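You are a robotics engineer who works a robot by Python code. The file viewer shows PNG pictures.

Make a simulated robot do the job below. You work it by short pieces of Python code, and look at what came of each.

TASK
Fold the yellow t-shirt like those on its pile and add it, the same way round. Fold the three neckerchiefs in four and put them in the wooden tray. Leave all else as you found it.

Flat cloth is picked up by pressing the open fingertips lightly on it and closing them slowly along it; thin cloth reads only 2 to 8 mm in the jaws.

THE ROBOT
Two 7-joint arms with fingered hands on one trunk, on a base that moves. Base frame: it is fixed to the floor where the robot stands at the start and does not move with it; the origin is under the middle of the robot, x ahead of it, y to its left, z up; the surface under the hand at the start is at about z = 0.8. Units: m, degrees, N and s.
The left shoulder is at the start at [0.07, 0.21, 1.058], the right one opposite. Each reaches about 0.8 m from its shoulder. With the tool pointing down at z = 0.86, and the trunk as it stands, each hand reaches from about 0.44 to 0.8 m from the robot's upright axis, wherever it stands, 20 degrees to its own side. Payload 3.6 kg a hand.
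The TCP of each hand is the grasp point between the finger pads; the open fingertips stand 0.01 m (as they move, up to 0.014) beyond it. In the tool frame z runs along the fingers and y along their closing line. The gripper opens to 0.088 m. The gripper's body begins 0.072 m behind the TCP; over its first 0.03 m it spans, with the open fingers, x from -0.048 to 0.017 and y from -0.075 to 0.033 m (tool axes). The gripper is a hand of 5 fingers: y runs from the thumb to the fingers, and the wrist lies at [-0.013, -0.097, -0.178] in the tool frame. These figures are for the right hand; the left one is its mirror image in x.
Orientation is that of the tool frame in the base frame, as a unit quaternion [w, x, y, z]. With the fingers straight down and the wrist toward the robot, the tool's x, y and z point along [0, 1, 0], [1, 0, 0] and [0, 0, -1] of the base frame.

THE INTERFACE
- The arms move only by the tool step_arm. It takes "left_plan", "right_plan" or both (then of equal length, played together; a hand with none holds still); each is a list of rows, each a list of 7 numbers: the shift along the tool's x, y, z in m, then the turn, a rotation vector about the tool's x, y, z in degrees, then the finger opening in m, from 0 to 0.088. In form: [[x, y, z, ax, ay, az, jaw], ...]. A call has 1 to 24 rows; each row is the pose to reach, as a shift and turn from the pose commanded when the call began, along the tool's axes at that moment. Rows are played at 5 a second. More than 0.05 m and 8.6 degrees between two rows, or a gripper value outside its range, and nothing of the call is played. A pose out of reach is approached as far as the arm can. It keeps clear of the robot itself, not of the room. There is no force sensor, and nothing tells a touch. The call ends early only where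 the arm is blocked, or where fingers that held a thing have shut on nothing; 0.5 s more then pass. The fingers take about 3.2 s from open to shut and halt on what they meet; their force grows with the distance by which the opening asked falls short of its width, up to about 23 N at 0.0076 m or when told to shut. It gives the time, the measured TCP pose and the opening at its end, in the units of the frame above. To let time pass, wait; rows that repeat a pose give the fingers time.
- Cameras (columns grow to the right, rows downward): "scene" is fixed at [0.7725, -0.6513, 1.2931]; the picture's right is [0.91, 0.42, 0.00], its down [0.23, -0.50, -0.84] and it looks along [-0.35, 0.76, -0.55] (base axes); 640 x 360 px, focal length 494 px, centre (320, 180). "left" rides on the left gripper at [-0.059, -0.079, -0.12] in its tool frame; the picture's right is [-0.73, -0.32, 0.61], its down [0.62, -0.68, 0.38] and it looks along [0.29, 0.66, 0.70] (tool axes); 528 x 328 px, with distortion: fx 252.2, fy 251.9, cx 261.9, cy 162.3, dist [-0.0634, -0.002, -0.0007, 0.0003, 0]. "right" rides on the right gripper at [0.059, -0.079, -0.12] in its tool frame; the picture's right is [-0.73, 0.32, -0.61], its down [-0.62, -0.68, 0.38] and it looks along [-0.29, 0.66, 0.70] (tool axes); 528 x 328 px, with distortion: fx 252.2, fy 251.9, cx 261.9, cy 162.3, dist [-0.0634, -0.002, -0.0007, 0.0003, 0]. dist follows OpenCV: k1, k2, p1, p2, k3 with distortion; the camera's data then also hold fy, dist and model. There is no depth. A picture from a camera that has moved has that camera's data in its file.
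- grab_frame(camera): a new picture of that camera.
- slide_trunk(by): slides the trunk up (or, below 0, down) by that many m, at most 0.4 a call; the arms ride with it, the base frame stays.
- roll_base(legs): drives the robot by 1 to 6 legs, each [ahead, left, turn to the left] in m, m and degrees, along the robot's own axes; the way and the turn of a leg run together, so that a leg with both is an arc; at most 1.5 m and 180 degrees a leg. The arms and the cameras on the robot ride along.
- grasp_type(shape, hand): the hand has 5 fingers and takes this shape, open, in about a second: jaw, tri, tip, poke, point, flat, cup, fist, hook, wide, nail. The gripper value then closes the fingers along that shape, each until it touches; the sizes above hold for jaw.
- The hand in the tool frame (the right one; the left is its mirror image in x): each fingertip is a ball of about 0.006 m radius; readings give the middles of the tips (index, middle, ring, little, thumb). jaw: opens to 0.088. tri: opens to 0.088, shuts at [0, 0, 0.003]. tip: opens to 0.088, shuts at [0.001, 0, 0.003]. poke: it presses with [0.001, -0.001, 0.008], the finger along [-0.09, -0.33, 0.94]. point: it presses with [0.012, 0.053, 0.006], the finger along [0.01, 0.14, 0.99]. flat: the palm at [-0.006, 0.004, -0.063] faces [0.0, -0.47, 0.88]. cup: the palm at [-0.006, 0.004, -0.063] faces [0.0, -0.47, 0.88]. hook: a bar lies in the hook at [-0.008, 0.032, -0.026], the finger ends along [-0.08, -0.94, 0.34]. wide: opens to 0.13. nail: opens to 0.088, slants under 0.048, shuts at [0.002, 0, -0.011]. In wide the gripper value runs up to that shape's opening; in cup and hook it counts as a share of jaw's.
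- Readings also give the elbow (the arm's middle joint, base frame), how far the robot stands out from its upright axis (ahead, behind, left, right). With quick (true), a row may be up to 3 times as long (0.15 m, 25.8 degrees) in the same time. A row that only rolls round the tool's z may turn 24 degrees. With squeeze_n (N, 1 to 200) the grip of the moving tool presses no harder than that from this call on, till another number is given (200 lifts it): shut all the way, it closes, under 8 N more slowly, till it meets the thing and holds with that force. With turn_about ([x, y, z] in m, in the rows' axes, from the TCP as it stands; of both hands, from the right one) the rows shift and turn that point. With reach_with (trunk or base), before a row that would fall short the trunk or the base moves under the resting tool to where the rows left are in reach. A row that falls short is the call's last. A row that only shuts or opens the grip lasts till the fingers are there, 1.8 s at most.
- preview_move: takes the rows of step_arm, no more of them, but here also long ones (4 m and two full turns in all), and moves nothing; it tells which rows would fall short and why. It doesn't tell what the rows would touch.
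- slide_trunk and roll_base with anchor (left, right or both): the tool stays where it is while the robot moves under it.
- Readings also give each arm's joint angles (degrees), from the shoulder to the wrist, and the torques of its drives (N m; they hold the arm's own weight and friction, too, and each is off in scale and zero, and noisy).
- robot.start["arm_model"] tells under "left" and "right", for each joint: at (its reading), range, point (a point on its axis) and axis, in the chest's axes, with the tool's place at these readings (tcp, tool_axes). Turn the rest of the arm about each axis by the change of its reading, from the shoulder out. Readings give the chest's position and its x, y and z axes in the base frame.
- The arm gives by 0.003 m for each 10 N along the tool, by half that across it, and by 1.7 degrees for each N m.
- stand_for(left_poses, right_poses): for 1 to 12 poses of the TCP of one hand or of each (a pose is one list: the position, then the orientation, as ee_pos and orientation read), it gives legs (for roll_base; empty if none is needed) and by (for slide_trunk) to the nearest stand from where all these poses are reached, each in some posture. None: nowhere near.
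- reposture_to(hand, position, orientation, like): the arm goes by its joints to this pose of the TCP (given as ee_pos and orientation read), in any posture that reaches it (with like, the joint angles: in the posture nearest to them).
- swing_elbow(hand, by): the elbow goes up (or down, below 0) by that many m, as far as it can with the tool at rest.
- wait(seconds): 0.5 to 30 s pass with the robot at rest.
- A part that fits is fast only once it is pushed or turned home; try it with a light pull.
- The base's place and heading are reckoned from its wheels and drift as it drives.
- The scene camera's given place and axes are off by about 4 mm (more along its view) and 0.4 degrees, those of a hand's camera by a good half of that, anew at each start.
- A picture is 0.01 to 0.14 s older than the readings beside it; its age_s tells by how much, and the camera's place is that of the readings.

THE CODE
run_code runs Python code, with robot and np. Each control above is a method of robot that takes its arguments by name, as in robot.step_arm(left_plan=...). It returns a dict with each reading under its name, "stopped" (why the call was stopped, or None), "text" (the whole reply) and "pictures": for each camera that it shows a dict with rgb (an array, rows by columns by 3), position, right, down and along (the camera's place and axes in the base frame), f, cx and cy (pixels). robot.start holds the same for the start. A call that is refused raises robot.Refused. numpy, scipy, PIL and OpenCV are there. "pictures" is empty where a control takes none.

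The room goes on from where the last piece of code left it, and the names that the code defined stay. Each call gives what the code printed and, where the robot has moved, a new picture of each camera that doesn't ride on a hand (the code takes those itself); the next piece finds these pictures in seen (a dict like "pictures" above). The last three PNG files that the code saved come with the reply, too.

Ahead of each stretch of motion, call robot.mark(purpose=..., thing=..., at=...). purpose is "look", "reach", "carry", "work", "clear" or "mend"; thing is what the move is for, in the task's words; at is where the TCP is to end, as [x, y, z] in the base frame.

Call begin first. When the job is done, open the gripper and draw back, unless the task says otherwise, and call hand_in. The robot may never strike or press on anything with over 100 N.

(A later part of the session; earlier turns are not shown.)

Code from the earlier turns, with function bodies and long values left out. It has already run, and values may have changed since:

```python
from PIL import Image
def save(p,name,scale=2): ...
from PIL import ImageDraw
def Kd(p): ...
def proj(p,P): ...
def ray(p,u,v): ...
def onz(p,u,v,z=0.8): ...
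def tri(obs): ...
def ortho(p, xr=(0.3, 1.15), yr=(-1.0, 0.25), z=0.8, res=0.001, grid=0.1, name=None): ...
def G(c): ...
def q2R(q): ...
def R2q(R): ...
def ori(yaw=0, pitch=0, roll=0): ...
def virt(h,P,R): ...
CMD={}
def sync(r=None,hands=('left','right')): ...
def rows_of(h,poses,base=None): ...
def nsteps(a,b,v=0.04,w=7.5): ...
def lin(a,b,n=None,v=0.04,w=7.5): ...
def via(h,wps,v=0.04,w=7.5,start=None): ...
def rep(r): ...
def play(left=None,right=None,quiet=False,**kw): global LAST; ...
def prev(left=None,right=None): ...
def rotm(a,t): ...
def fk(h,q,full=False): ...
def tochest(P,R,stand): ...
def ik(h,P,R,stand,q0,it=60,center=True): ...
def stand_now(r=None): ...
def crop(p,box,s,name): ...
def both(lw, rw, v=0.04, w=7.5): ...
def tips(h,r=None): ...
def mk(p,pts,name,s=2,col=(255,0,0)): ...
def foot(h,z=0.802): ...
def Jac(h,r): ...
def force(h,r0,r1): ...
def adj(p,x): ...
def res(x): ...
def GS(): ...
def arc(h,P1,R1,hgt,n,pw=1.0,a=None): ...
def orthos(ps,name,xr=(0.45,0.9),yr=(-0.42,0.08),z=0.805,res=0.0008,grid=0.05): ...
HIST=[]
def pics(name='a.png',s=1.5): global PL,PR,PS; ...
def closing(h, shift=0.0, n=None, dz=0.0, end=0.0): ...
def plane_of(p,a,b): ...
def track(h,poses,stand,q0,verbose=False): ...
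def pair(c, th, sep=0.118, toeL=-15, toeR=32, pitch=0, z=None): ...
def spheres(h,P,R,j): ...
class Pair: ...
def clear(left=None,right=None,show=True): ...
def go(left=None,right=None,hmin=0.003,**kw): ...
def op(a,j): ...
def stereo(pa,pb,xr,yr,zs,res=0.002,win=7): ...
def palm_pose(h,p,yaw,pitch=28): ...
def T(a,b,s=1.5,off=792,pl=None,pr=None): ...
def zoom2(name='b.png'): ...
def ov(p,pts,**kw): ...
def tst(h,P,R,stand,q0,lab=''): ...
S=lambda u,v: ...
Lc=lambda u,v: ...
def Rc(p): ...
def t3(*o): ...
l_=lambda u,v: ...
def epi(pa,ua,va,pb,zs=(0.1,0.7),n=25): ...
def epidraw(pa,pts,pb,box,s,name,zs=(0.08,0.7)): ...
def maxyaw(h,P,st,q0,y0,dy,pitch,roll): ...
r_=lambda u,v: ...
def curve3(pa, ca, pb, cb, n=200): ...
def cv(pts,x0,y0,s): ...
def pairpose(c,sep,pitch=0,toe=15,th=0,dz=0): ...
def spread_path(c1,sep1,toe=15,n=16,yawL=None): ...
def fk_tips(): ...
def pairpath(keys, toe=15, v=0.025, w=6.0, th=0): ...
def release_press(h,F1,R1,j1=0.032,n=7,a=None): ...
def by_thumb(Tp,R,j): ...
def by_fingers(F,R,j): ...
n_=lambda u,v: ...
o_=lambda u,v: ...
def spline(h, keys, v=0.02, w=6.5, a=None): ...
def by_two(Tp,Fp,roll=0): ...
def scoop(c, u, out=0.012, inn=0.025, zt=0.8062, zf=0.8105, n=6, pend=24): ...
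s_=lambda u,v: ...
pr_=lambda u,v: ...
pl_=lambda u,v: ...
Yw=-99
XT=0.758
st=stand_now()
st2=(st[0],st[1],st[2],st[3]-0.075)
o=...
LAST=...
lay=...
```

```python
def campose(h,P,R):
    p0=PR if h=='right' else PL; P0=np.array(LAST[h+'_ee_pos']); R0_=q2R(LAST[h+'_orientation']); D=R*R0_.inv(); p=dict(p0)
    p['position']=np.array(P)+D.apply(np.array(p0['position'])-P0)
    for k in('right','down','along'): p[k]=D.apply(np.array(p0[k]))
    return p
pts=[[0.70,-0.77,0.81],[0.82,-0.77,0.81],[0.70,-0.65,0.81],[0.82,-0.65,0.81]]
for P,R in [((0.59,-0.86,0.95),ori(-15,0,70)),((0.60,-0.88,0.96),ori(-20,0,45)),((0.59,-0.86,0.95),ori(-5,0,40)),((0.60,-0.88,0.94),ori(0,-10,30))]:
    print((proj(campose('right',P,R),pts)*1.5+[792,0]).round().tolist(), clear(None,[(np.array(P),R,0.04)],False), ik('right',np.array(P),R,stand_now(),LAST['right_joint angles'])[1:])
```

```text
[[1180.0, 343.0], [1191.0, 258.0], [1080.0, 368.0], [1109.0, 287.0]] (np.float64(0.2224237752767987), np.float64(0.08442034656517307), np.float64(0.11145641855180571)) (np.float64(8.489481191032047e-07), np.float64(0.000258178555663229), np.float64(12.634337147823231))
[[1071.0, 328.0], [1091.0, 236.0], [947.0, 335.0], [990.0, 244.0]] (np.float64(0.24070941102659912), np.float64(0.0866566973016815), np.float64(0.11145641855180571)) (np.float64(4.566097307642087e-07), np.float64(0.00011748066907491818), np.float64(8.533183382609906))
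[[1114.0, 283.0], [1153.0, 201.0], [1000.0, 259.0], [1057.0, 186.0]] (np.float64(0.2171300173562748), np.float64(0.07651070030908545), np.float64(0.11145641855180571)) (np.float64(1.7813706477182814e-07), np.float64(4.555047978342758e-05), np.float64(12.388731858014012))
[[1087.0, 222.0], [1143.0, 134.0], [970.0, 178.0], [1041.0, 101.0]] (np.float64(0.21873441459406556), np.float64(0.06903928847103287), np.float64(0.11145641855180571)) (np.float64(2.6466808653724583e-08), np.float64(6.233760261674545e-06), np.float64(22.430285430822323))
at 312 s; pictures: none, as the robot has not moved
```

```python
robot.mark(purpose='look',thing='folded blue neckerchief in the tray',at=[0.595,-0.87,0.95])
r=go(None,via('right',[((0.595,-0.87,0.95),ori(-5,-5,35),0.04)])); pics('c.png'); crop(PR,(100,60,290,220),5,'b.png')
```

```text
clear: hands 0.196 (row 0) poles 0.065 (row 0) wall 0.111
left [ 0.7562 -0.6695  0.8575] err [-1.8  0.5 -0.5] ang 0.3 jaw 0.0049 elbow [0.531, -0.383, 1.024] q [78.7, 9.4, -86.6, 40.7, -36.7, 66.1, 94.7]
right [ 0.5951 -0.8698  0.9495] err [ 0.1  0.2 -0.5] ang 0.2 jaw 0.0395 elbow [0.251, -1.129, 1.084] q [87.6, 90.1, -84.5, 128.7, 88.8, -47.2, 57.8]
t 314.2 stopped None base [0.1552, -0.6124, -0.5] chest [0.1603, -0.613, 1.0826]
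at 314 s; pictures: scene, c.png, b.png
```

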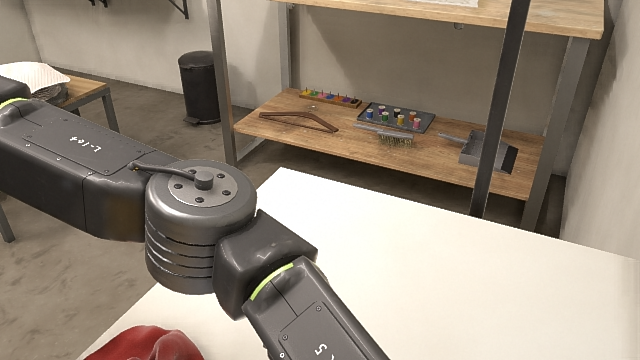

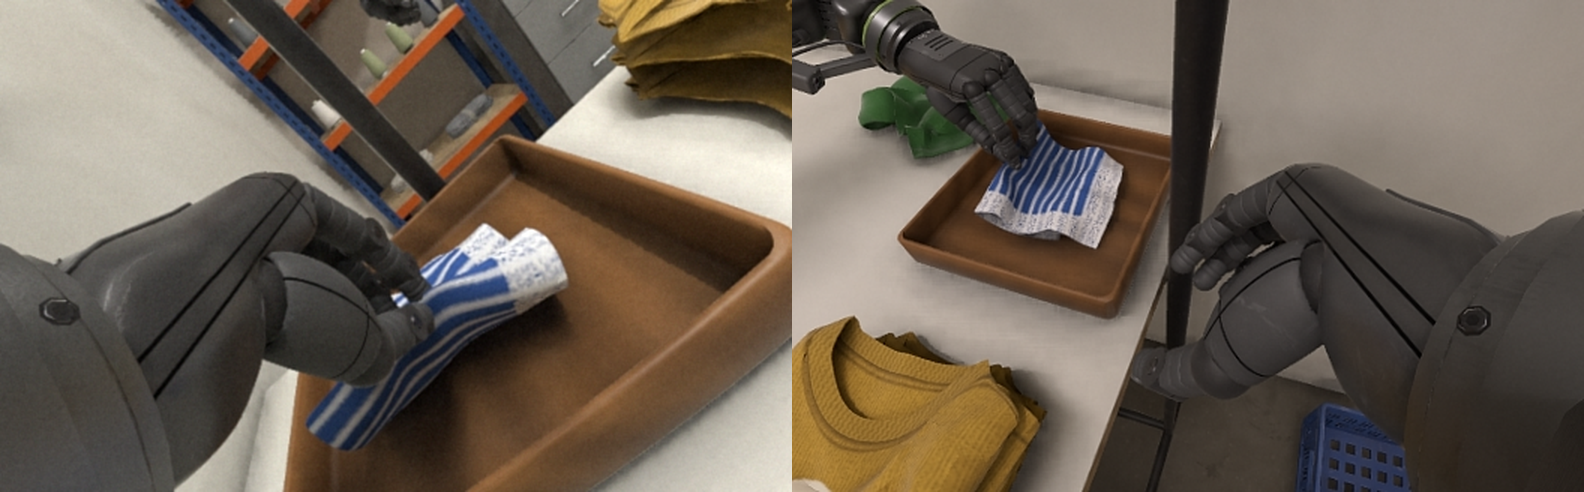

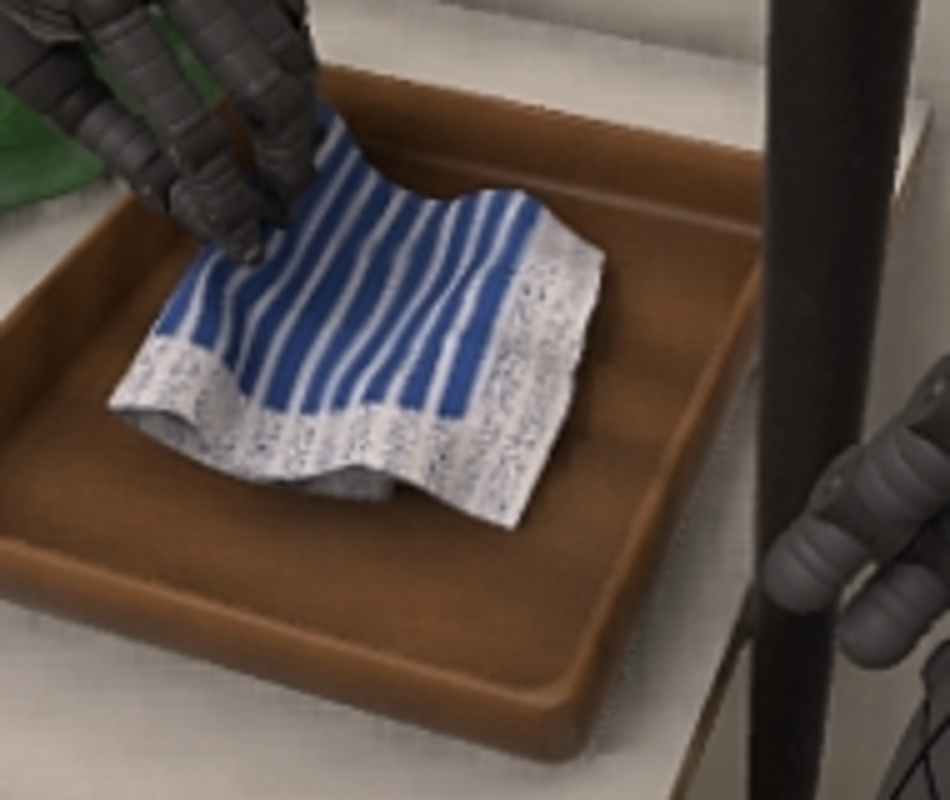

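```python
robot.mark(purpose='mend',thing='folded blue neckerchief',at=[0.742,-0.575,0.93])
up=spline('left',[(CMD['left'][0],(Yw,24,0),0),((0.756,-0.685,0.905),(Yw,22,0),0),((0.752,-0.67,0.96),(Yw,14,0),0),((0.745,-0.61,0.975),(Yw,5,0),0),((0.742,-0.565,0.965),(Yw,0,0),0)],v=0.022)
r=go(up,None); pics('c.png'); crop(PR,(40,0,290,220),4,'b.png')
```

```text
clear: hands 0.196 (row 3) poles 0.074 (row 0) wall 0.112
left [ 0.7396 -0.5646  0.9648] err [-2.4  0.4 -0.2] ang 0.3 jaw 0.0049 elbow [0.519, -0.31, 1.131] q [100.1, 23.3, -97.1, 61.9, -47.4, 73.8, 115.6]
right [ 0.5948 -0.87    0.9498] err [-0.2  0.  -0.2] ang 0.2 jaw 0.0395 elbow [0.251, -1.129, 1.084] q [87.6, 90.1, -84.4, 128.6, 89.0, -47.3, 57.5]
t 317.1 stopped None base [0.1552, -0.6124, -0.5] chest [0.1601, -0.6126, 1.0826]
at 317 s; pictures: scene, c.png, b.png
```

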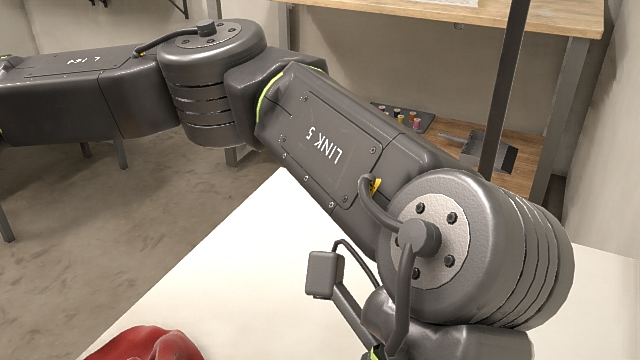

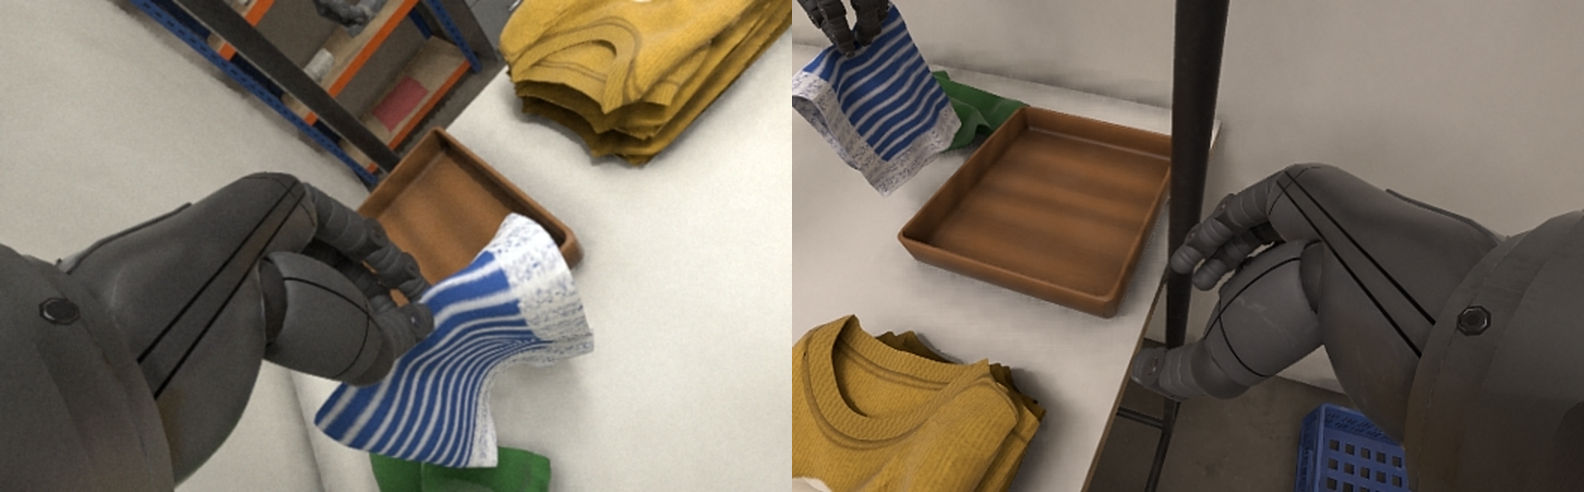

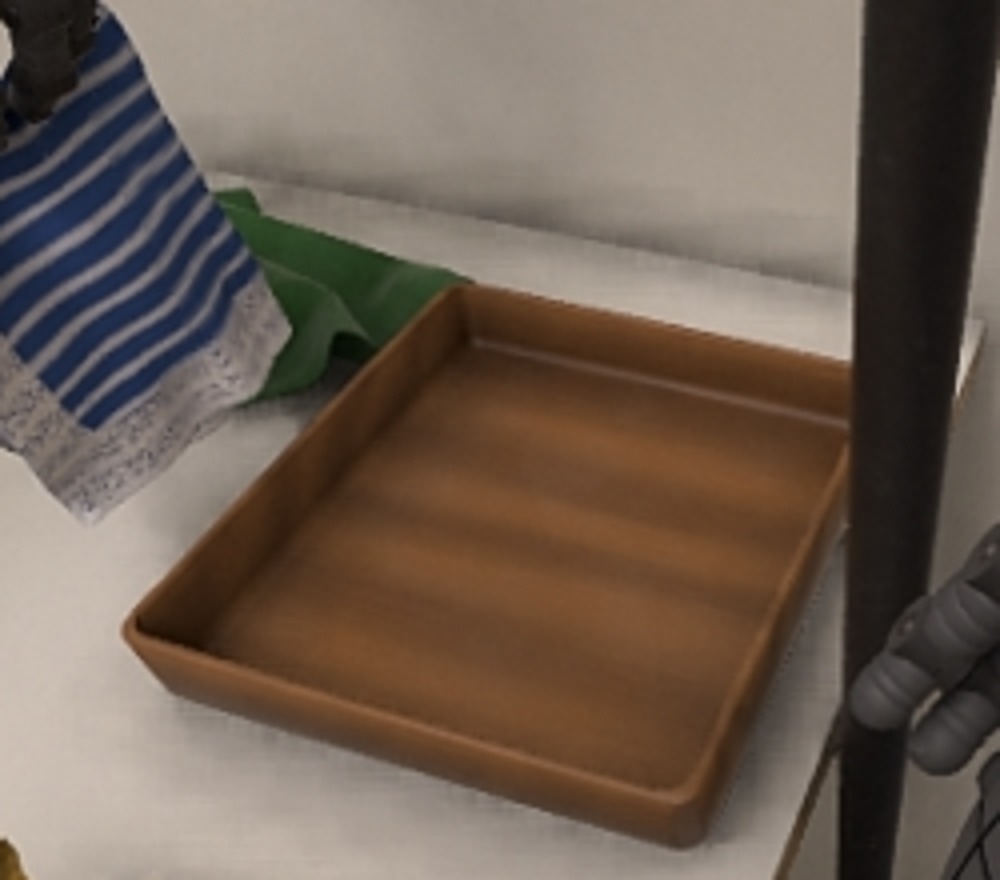

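```python
robot.mark(purpose='carry',thing='folded blue neckerchief',at=[0.757,-0.742,0.83])
lay=spline('left',[(CMD['left'][0],(Yw,0,0),0),((0.742,-0.570,0.929),(Yw,-2,0),0),((0.748,-0.62,0.922),(Yw,-8,0),0),((0.755,-0.67,0.897),(Yw,-13,0),0),((0.758,-0.712,0.868),(Yw,-15,0),0),((0.758,-0.742,0.85),(Yw,-15,0),0)],v=0.016)
o=track('left',lay,stand_now(),LAST['left_joint angles']); print([x[0].round() for x in o[::4]],min(x[3] for x in o),max(x[1] for x in o))
r=go(lay,None); pics('c.png'); crop(PR,(60,20,290,220),4,'b.png')
```

```text
[array([ 102.,   21., -105.,   60.,  -41.,   71.,  111.]), array([ 101.,   16., -106.,   58.,  -45.,   69.,  114.]), array([  98.,    1., -106.,   42.,  -50.,   73.,  117.]), array([ 89., -20., -96.,   8., -63.,  81., 108.]), array([ 86., -23., -94.,   7., -67.,  78., 110.])] 0.0 0.02381889131761582
clear: hands 0.129 (row 16) poles 0.036 (row 16) wall 0.134
Traceback (most recent call last):
  File "code140", line 4, in <module>
    r=go(lay,None); pics('c.png'); crop(PR,(60,20,290,220),4,'b.png')
  File "code56", line 22, in go
    assert 'every row is in reach' in t,t
           ^^^^^^^^^^^^^^^^^^^^^^^^^^^^
AssertionError: left hand would fall short: row 14, 15, 16, 17 (row 14: the arm is stretched; short by 0.01 m and 0.0 degrees; no clear posture reaches the last pose from here; it does with the base 0.1 m ahead and 0.0 to the left; it does with the tool turned by [-4.0, -29.0, -8.0] degrees about the base axes; with reach_with the robot looks for a place from which the rows are in reach)
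left fingertips at the last pose, as now bent (base frame): [[0.748, -0.748, 0.843], [0.764, -0.75, 0.845], [0.779, -0.748, 0.849], [0.791, -0.753, 0.858], [0.753, -0.739, 0.85]]
at 318 s; pictures: scene
```

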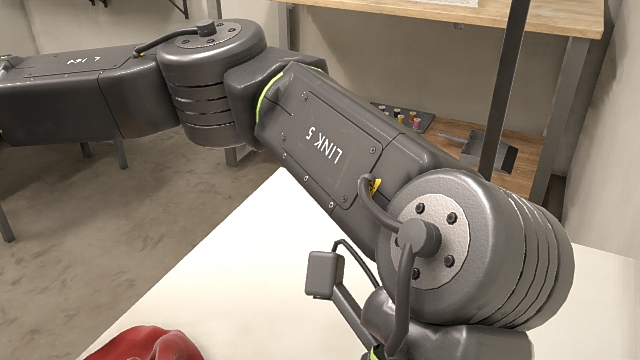

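```python
st=stand_now(); st2=(st[0],st[1]-0.085,st[2],st[3])
keys=[((0.745,-0.655,0.918),(Yw,-6,0),0),((0.750,-0.685,0.892),(Yw,-11,0),0),((0.752,-0.715,0.867),(Yw,-13,0),0),((0.752,-0.742,0.85),(Yw,-13,0),0)]
lay=spline('left',keys,v=0.016)
o=track('left',lay+[(np.array([0.752,-0.745,0.826]),ori(Yw,-13),0),(np.array([0.752,-0.76,0.826]),ori(Yw,8),0)],st2,LAST['left_joint angles']); print([x[0].round() for x in o[::2]],min(x[3] for x in o),max(x[1] for x in o))
if max(x[1] for x in o)<0.001:
    r=go(via('left',[((0.745,-0.57,0.927),ori(Yw,-6),0)],v=0.014),None)
    r=robot.roll_base(legs=[[0.0,-0.085,0.0]]); LAST=r; sync(); rep(r)
    pics('c.png'); crop(PR,(40,20,290,220),4,'b.png')
```

```text
[array([ 100.,   16., -107.,   58.,  -48.,   70.,  114.]), array([  98.,   12., -107.,   54.,  -50.,   70.,  116.]), array([  96.,    7., -107.,   50.,  -53.,   70.,  117.]), array([  93.,    3., -105.,   45.,  -56.,   70.,  117.]), array([  91.,   -1., -104.,   40.,  -57.,   70.,  116.]), array([ 81.,   4., -93.,  39., -49.,  65., 103.])] 10.917825628526586 4.465344414046603e-05
clear: hands 0.275 (row 2) poles 0.074 (row 0) wall 0.140
left [ 0.7424 -0.5694  0.9265] err [-2.6  0.6 -0.5] ang 0.2 jaw 0.0049 elbow [0.525, -0.325, 1.123] q [98.9, 20.3, -100.7, 61.7, -51.8, 71.6, 116.9]
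right [ 0.5947 -0.8698  0.9498] err [-0.3  0.2 -0.2] ang 0.2 jaw 0.0395 elbow [0.251, -1.129, 1.084] q [87.6, 90.1, -84.4, 128.7, 89.0, -47.3, 57.5]
t 319.0 stopped None base [0.1552, -0.6124, -0.5] chest [0.1601, -0.6125, 1.0826]
left [ 0.7421 -0.6525  0.9268] err [0. 0. 0.] ang 0.0 jaw 0.0049 elbow [0.524, -0.408, 1.124] q [98.9, 20.3, -100.7, 61.7, -51.8, 71.6, 116.8]
right [ 0.5944 -0.9527  0.9499] err [0. 0. 0.] ang 0.0 jaw 0.0395 elbow [0.251, -1.213, 1.084] q [87.6, 90.1, -84.4, 128.7, 89.0, -47.3, 57.6]
t 320.9 stopped None base [0.1569, -0.6934, -0.7] chest [0.1597, -0.6956, 1.0827]
at 321 s; pictures: scene, c.png, b.png
```

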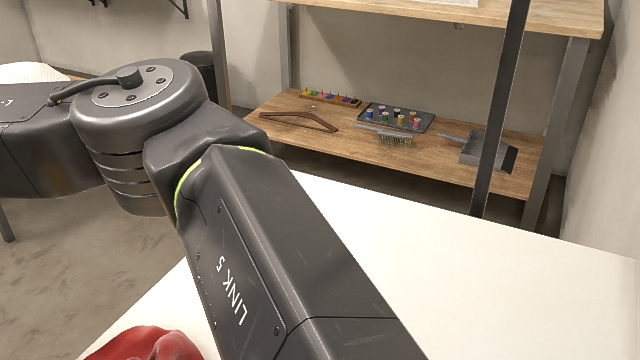

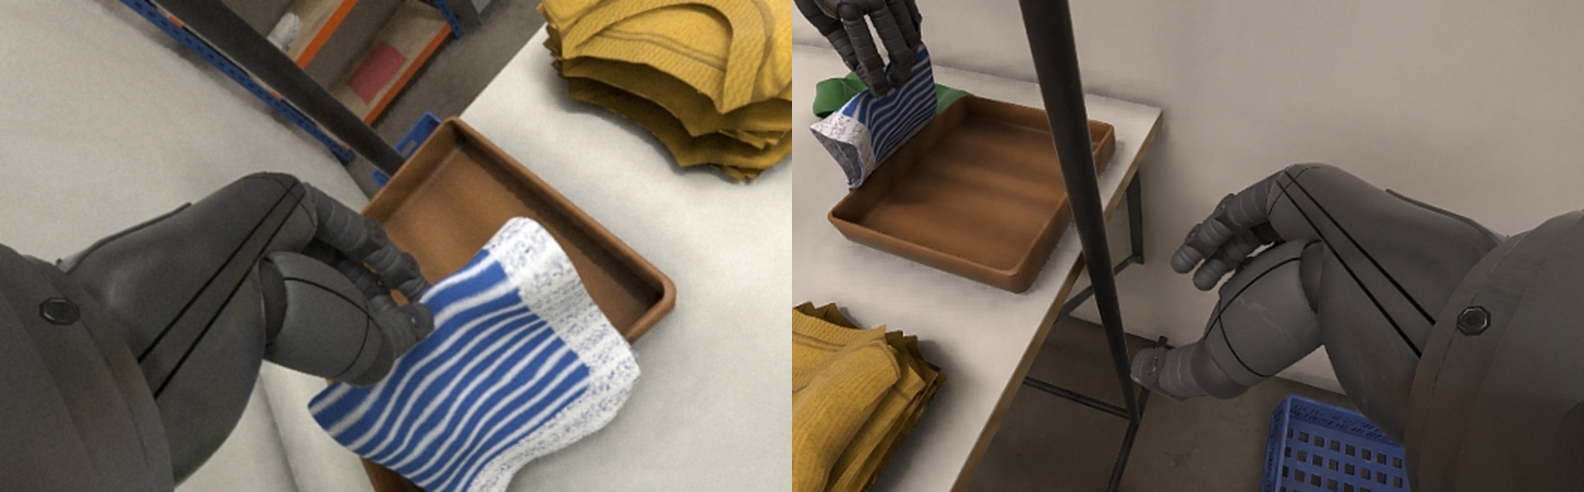

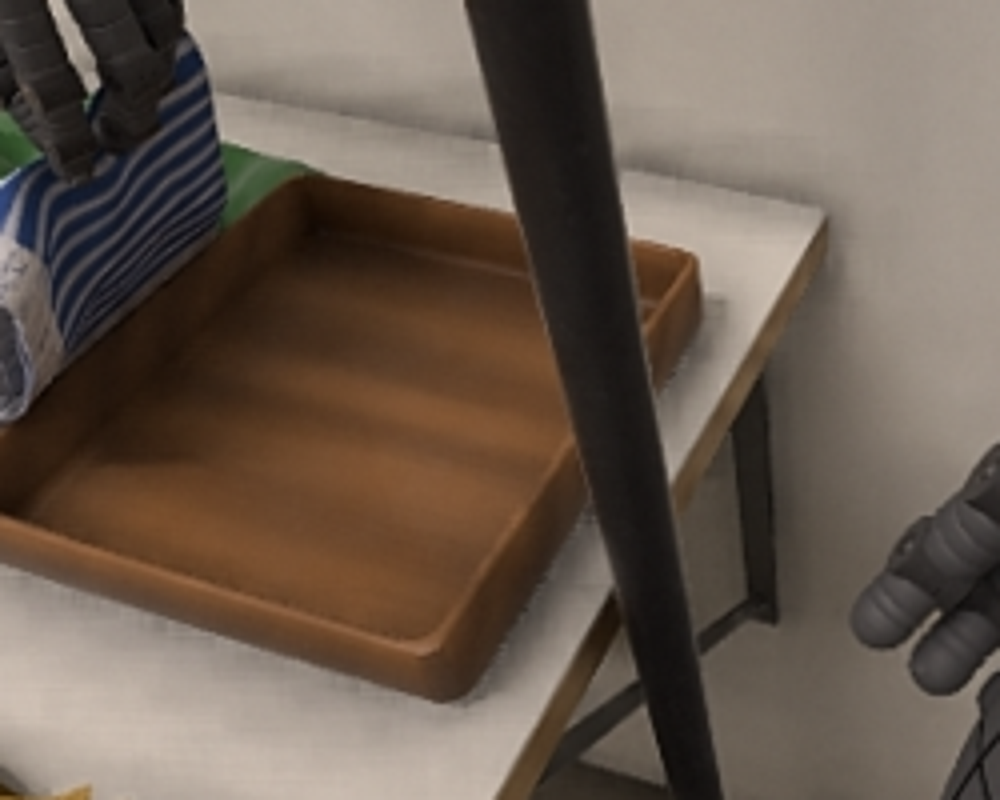

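```python
lay=spline('left',[(CMD['left'][0],(Yw,-6,0),0),((0.750,-0.685,0.892),(Yw,-11,0),0),((0.753,-0.718,0.862),(Yw,-13,0),0),((0.754,-0.742,0.845),(Yw,-13,0),0),((0.754,-0.75,0.832),(Yw,-13,0),0)],v=0.014)
r=go(lay,None); pics('c.png'); orthos([PL,PR],'a.png',(0.60,0.92),(-0.86,-0.54),0.812,0.0006,0.05)
```

```text
clear: hands 0.189 (row 11) poles 0.029 (row 11) wall 0.136
left [ 0.7544 -0.751   0.8319] err [ 0.4 -1.  -0.1] ang 0.2 jaw 0.0049 elbow [0.532, -0.535, 1.071] q [89.2, -3.5, -104.8, 36.6, -56.6, 68.9, 115.0]
right [ 0.5945 -0.9535  0.9498] err [ 0.1 -0.8 -0.1] ang 0.0 jaw 0.0395 elbow [0.251, -1.213, 1.084] q [87.6, 90.1, -84.4, 128.7, 88.9, -47.4, 57.7]
t 323.7 stopped None base [0.1569, -0.6934, -0.7] chest [0.1597, -0.6969, 1.0826]
at 324 s; pictures: scene, c.png, a.png
```

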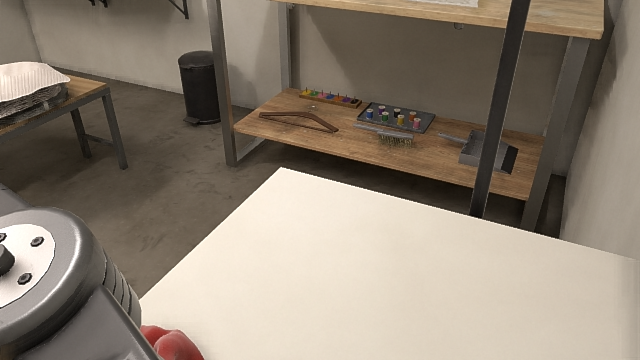

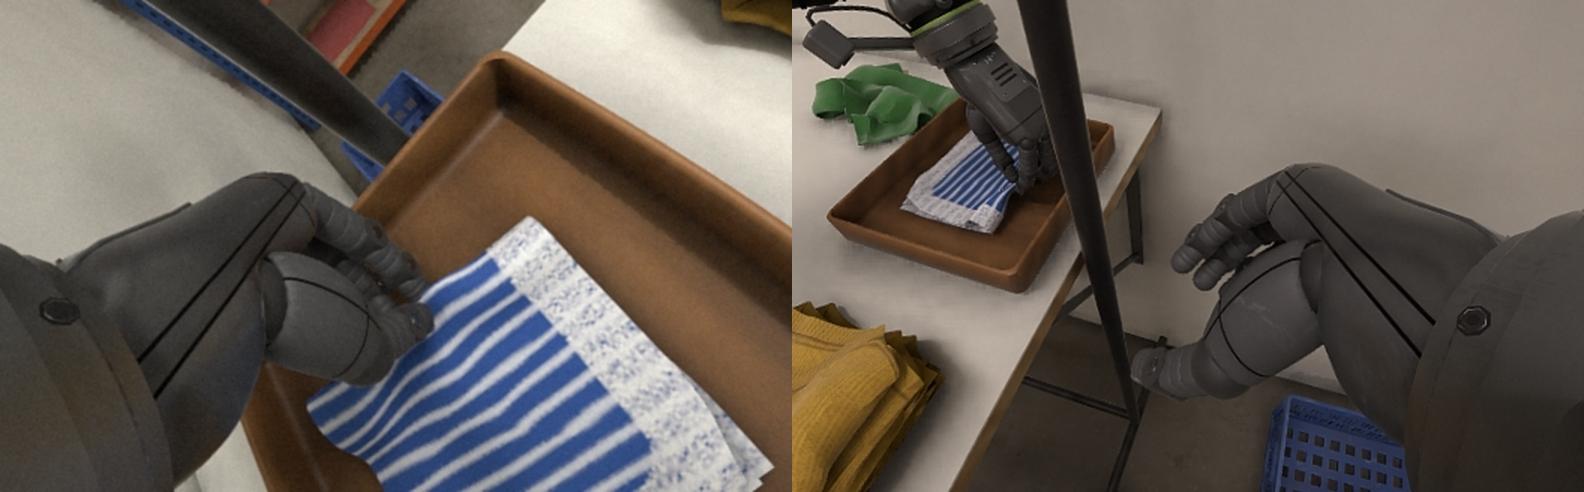

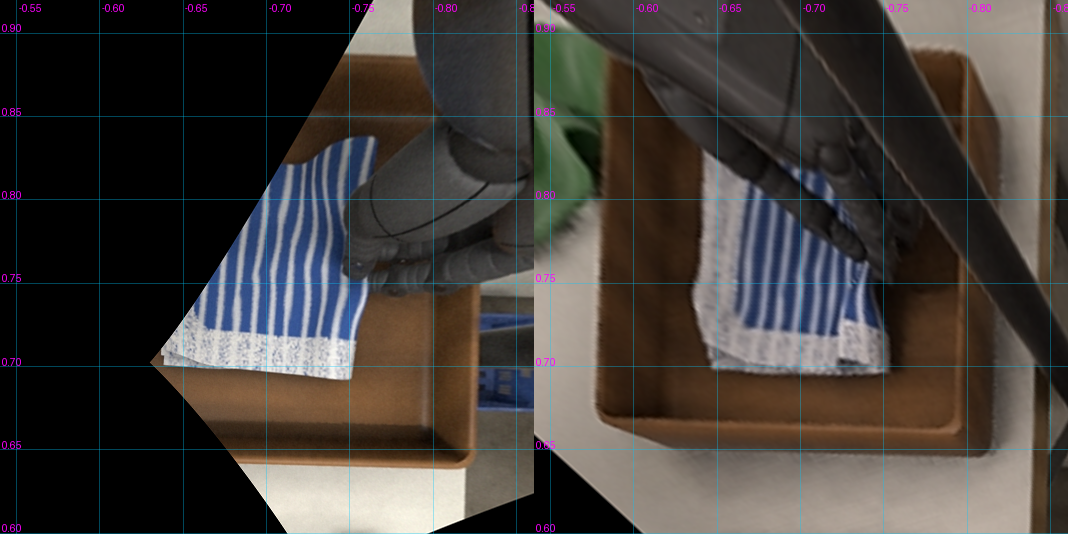

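```python
def tray_release(h,Yw,zt,jo=0.019,br=0.009):
    P,R,j=CMD[h]; T0=P+R.apply([0,-0.009,0.003]); u=ori(Yw).apply([0,1,0]); p0=np.degrees(np.arcsin(R.apply([0,1,0])[2]))
    T1=np.array([T0[0],T0[1],zt+0.006])
    o=[by_thumb(T0+(T1-T0)*t,R,0.005)[:2]+(0.0,) for t in(0.5,1)]
    o+=[by_thumb(T1+[0,0,-0.004*t],ori(Yw,p0+(12-p0)*t),0.005+(jo-0.005)*t) for t in np.arange(1,6)/5]
    T2=T1+[0,0,-0.004]
    o+=[by_thumb(T2+u*d+[0,0,dz],ori(Yw,p),jo) for d,dz,p in[(br*0.5,-0.001,16),(br,-0.002,20),(br,0.004,20),(br*0.5,0.02,17),(0,0.045,12)]]
    return o
Lp=tray_release('left',Yw,0.8185)
for p,R,j in Lp: print((p+R.apply([0,j/2+0.006,0.0035])).round(3),(p+R.apply([0,-j/2-0.0065,0.003])).round(3))
robot.mark(purpose='clear',thing='folded blue neckerchief',at=[0.75,-0.72,0.90])
Lp+=via('left',[((0.75,-0.70,0.93),ori(-95,5),0.03)],start=Lp[-1],v=0.03)
r=go(Lp,None); pics('c.png'); orthos([PL,PR],'a.png',(0.60,0.92),(-0.86,-0.54),0.812,0.0006,0.05)
```

```text
[ 0.753 -0.755  0.824] [ 0.755 -0.743  0.827]
[ 0.753 -0.755  0.821] [ 0.755 -0.743  0.824]
[ 0.752 -0.76   0.82 ] [ 0.755 -0.741  0.824]
[ 0.752 -0.763  0.821] [ 0.755 -0.741  0.823]
[ 0.751 -0.766  0.823] [ 0.755 -0.741  0.822]
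[ 0.751 -0.769  0.824] [ 0.755 -0.741  0.821]
[ 0.751 -0.771  0.827] [ 0.755 -0.741  0.82 ]
[ 0.75  -0.775  0.828] [ 0.755 -0.745  0.82 ]
[ 0.749 -0.779  0.829] [ 0.754 -0.75   0.818]
[ 0.749 -0.779  0.835] [ 0.754 -0.75   0.824]
[ 0.75  -0.775  0.849] [ 0.755 -0.745  0.84 ]
[ 0.751 -0.771  0.872] [ 0.755 -0.741  0.866]
clear: hands 0.189 (row 0) poles 0.029 (row 0) wall 0.119
left [ 0.7505 -0.7005  0.9301] err [ 0.5 -0.5  0.1] ang 0.4 jaw 0.0297 elbow [0.53, -0.421, 1.095] q [92.4, 17.9, -91.2, 58.0, -52.0, 67.6, 118.9]
right [ 0.5946 -0.9535  0.9497] err [ 0.2 -0.8 -0.2] ang 0.0 jaw 0.0395 elbow [0.251, -1.213, 1.085] q [87.5, 90.1, -84.5, 128.6, 89.0, -47.3, 57.5]
t 327.3 stopped None base [0.1569, -0.6934, -0.7] chest [0.1597, -0.6963, 1.0829]
at 327 s; pictures: scene, c.png, a.png
```

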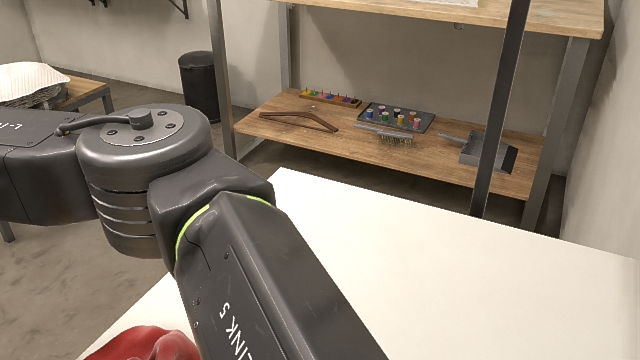

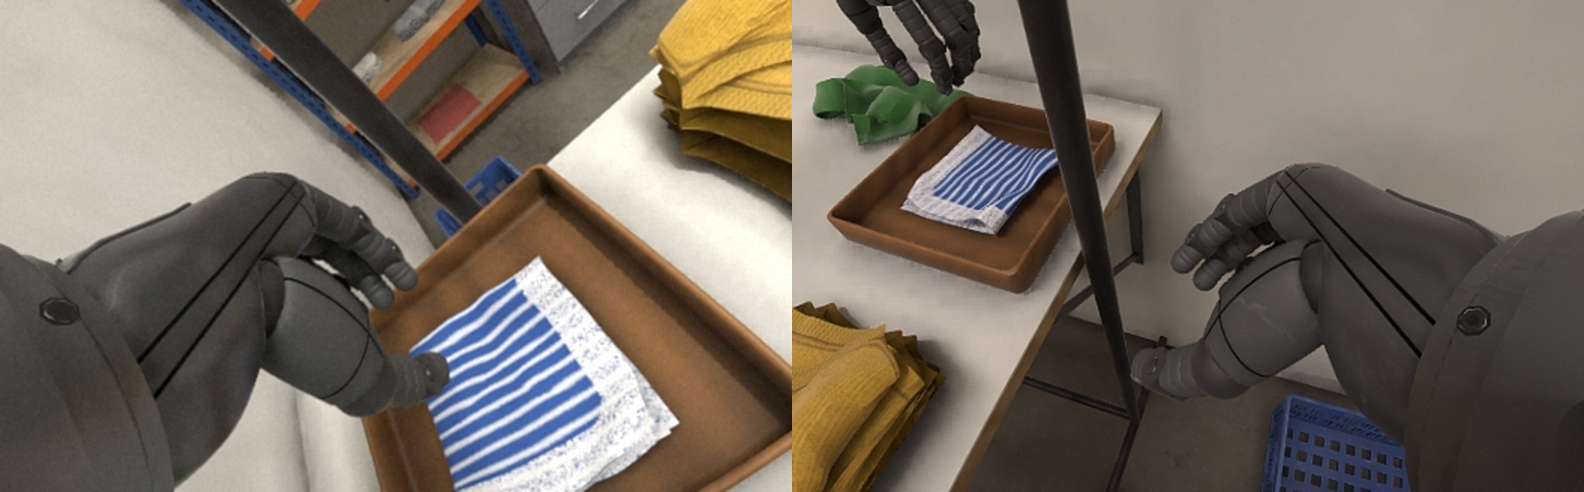

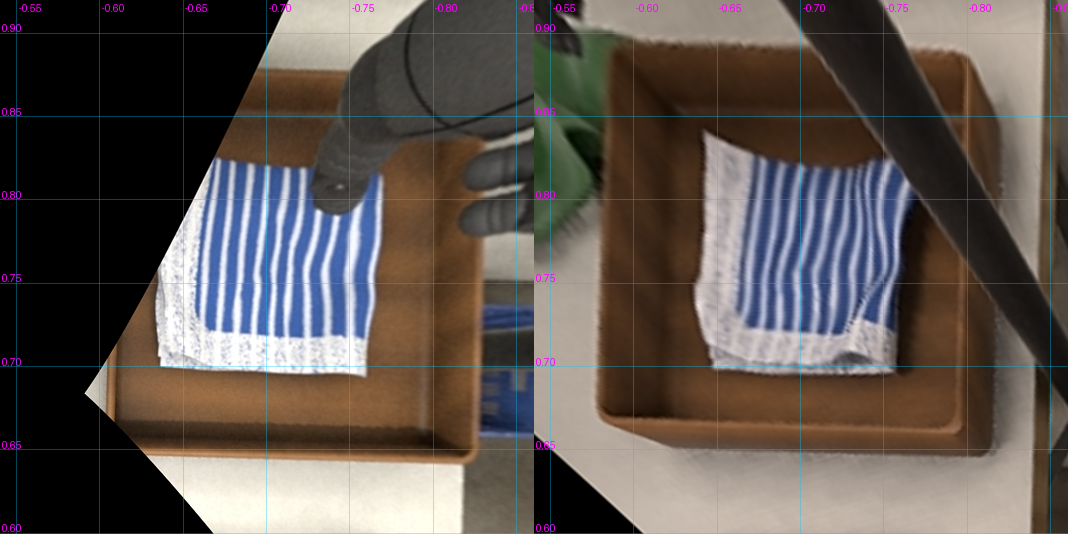

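```python
def views(P,rad,hist=None,out='a.png',sz=380,maxn=12,minpx=25):
    c=[]
    for i,hh in enumerate(hist or HIST):
        for k,p in enumerate(hh[:2]):
            uv=proj(p,P)[0]; d=np.linalg.norm(np.array(P)-p['position'])
            if not(10<uv[0]<518 and 10<uv[1]<318): continue
            px=rad*252/d
            if px<minpx: continue
            c.append((i,k,uv,px,d,p))
    return c
def colmask(p,col):
    a=p['rgb'].astype(float)
    if col=='g': return (a[...,1]>a[...,0]*1.25)&(a[...,1]>a[...,2]*1.2)&(a[...,1]>30)
    return (a[...,0]>a[...,1]*1.7)&(a[...,0]>a[...,2]*1.6)&(a[...,1]<a[...,2]*1.35)&(a[...,0]>50)
def sheet(P,rad,col,name,n=8,sz=390,since=0):
    c=[]
    for i,k,uv,px,d,p in views(P,rad):
        if i<since: continue
        m=colmask(p,col); u0,v0=int(max(0,uv[0]-px*1.3)),int(max(0,uv[1]-px*1.3)); cnt=m[v0:int(uv[1]+px*1.3),u0:int(uv[0]+px*1.3)].sum()
        c.append((cnt,i,k,uv,px,p))
    c.sort(key=lambda x:-x[0]); sel=[]
    for x in c:
        if all(np.linalg.norm(x[5]['position']-s[5]['position'])>0.05 for s in sel): sel.append(x)
        if len(sel)==n: break
    W=Image.new('RGB',(sz*4,sz*int(np.ceil(len(sel)/4))))
    for j,(cnt,i,k,uv,px,p) in enumerate(sel):
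        b=(uv[0]-px*1.25,uv[1]-px*1.25,uv[0]+px*1.25,uv[1]+px*1.25); b=tuple(int(round(x)) for x in b)
        im=np.clip(255*(p['rgb']/255.)**0.7,0,255).astype(np.uint8)
        I=Image.fromarray(im).crop(b).resize((sz,sz),Image.BICUBIC); ImageDraw.Draw(I).text((3,3),'%d %s %s'%(i,'LR'[k],p['position'].round(2)),fill=(255,0,255)); W.paste(I,(sz*(j%4),sz*(j//4)))
        print(i,k,cnt,b)
    W.save(name)
sheet((0.86,-0.49,0.815),0.115,'g','a.png')
```

```text
52 1 4342 (416, 8, 559, 151)
29 0 3242 (224, 207, 370, 353)
84 1 2593 (6, 7, 119, 120)
38 1 2498 (297, 171, 471, 344)
81 1 1894 (35, 8, 158, 132)
32 1 1587 (253, -4, 361, 105)
27 0 1549 (221, 42, 334, 155)
1 1 1546 (314, 43, 476, 205)
at 327 s; pictures: a.png
```

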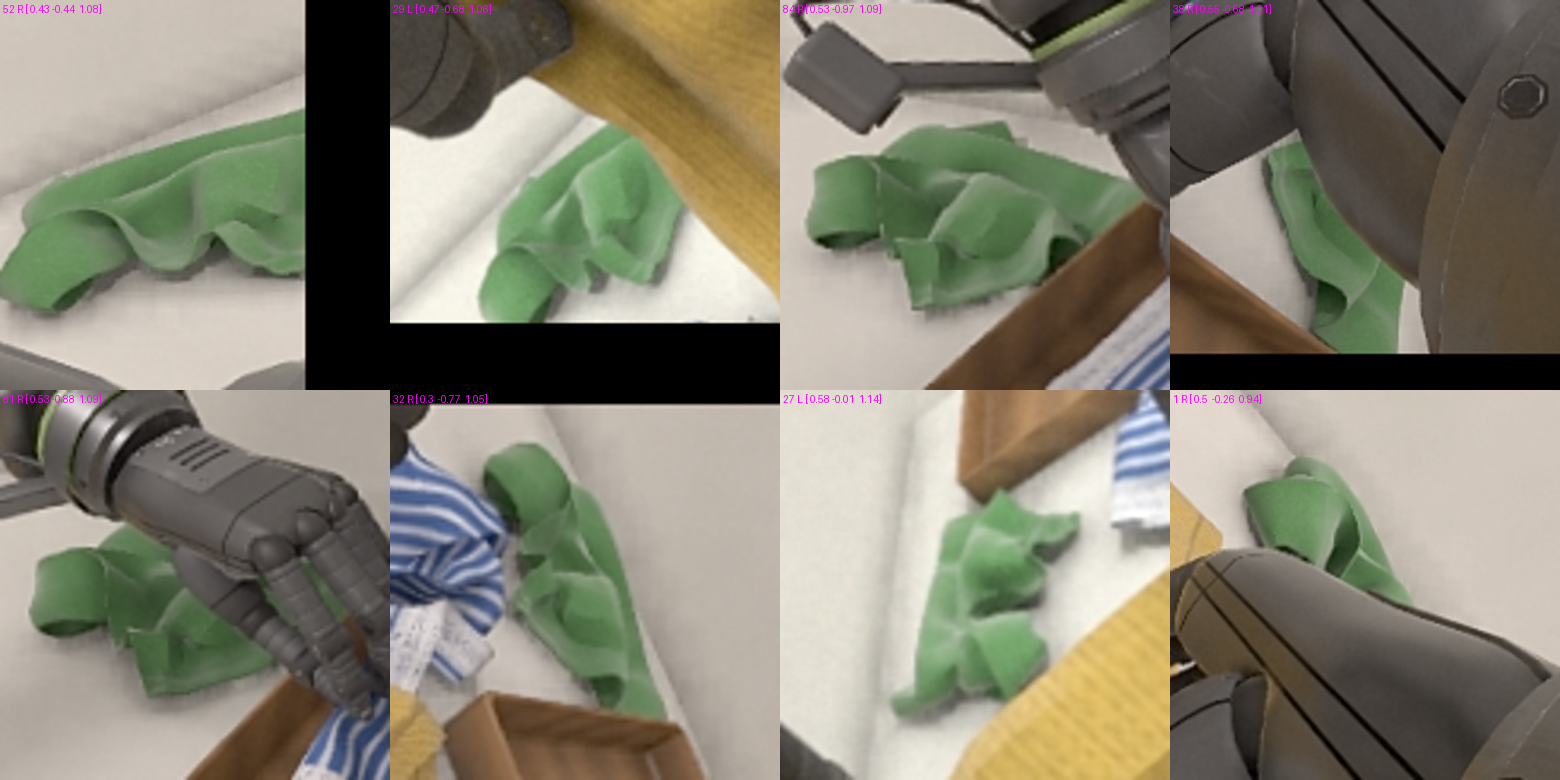

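```python
def gcrop(p,box,s,name=None,g=0.7):
    im=np.clip(255*(p['rgb']/255.)**g,0,255).astype(np.uint8)
    I=Image.fromarray(im).crop(box).resize((int((box[2]-box[0])*s),int((box[3]-box[1])*s)),Image.LANCZOS)
    if name: I.save(name)
    return I
def side(ims,name):
    W=Image.new('RGB',(sum(i.width for i in ims),max(i.height for i in ims))); x=0
    for i in ims: W.paste(i,(x,0)); x+=i.width
    W.save(name)
side([gcrop(HIST[52][1],(418,35,528,135),7),gcrop(HIST[29][0],(245,235,355,335),7)],'a.png')
side([gcrop(HIST[84][1],(8,25,118,125),7),gcrop(HIST[27][0],(225,50,335,150),7)],'b.png')
```

```text
at 327 s; pictures: a.png, b.png
```

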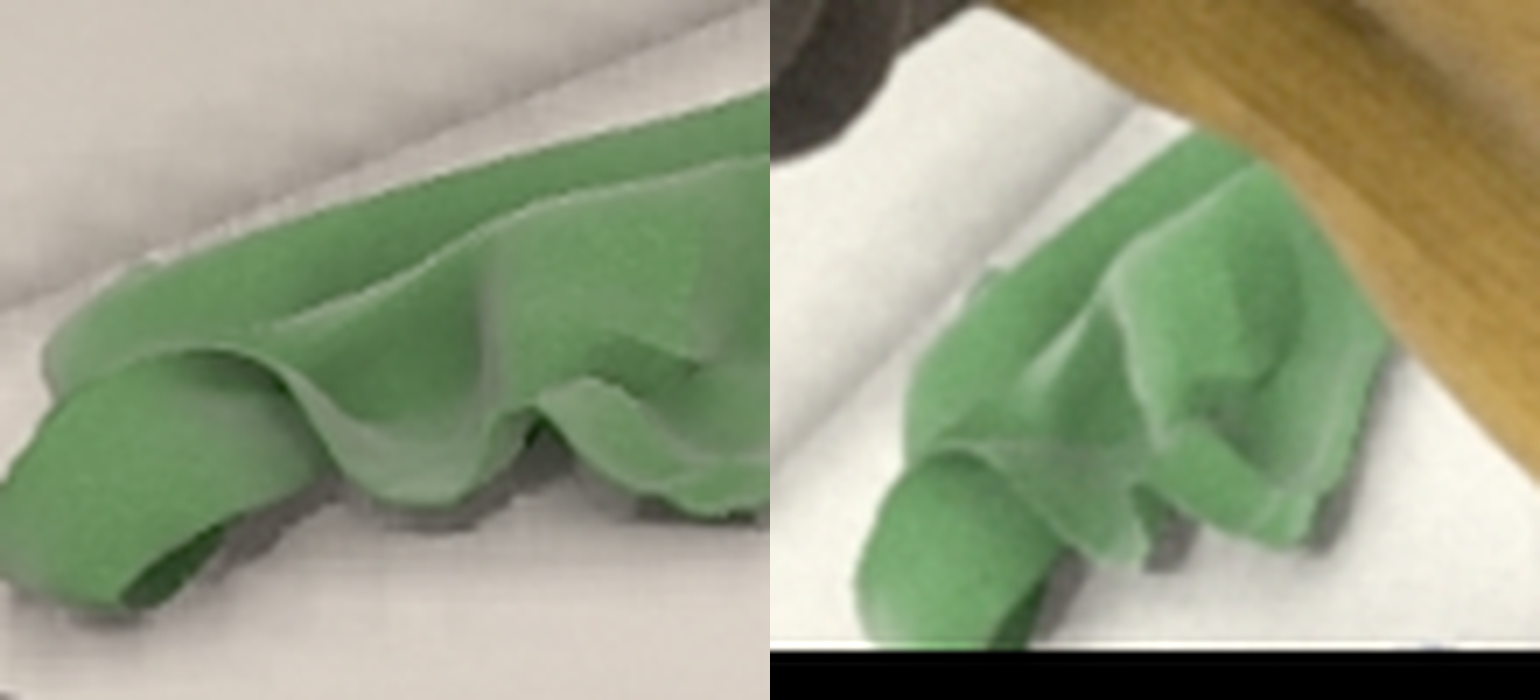

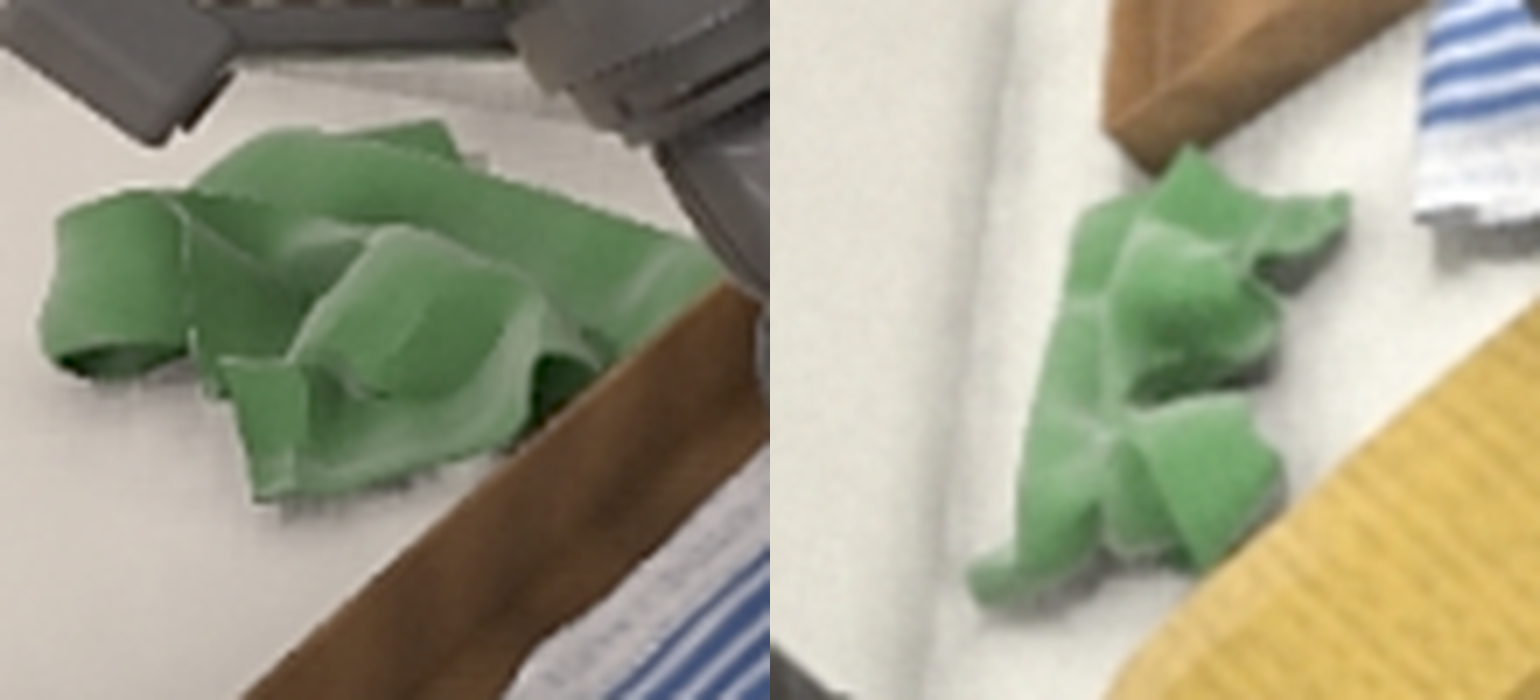

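```python
a_=lambda u,v:(HIST[52][1],)+cv([(u,v)],418,35,7)[0]; b_=lambda u,v:(HIST[29][0],)+cv([(u-770,v)],245,235,7)[0]
c_=lambda u,v:(HIST[84][1],)+cv([(u,v)],8,25,7)[0]; d_=lambda u,v:(HIST[27][0],)+cv([(u-770,v)],225,50,7)[0]
print('N',t3(a_(735,515),b_(1305,545),c_(255,500),d_(1348,197)))
print('left arch',t3(a_(537,405),b_(1150,475),c_(220,358),d_(1255,262)))
print('valley',t3(a_(440,503),b_(1135,568),c_(205,392)))
print('right edge foot',t3(b_(1385,335),c_(520,435)),onz(*c_(515,442),0.806),onz(*c_(400,478),0.806))
print('right arch',t3(c_(550,352),d_(1190,148)))
print('hump',t3(a_(520,215),b_(1115,280),c_(400,228)))
print('2nd arch',t3(a_(230,348),b_(950,447),c_(175,200)))
gcrop(HIST[38][1],(320,200,440,328),6,'a.png'); gcrop(HIST[32][1],(260,0,350,105),8,'b.png')
```

```text
N (array([ 0.778 , -0.5111,  0.8041]), 0.0041)
left arch (array([ 0.8065, -0.4872,  0.8216]), 0.0032)
valley (array([ 0.8076, -0.4669,  0.8065]), 0.0034)
right edge foot (array([ 0.839 , -0.5353,  0.7802]), 0.0024) [ 0.81310942 -0.56909683  0.806     ] [ 0.79217466 -0.54947908  0.806     ]
right arch (array([ 0.8336, -0.5725,  0.821 ]), 0.0004)
hump (array([ 0.8629, -0.499 ,  0.8294]), 0.0049)
2nd arch (array([ 0.8452, -0.442 ,  0.8385]), 0.0028)
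at 327 s; pictures: a.png, b.png
```

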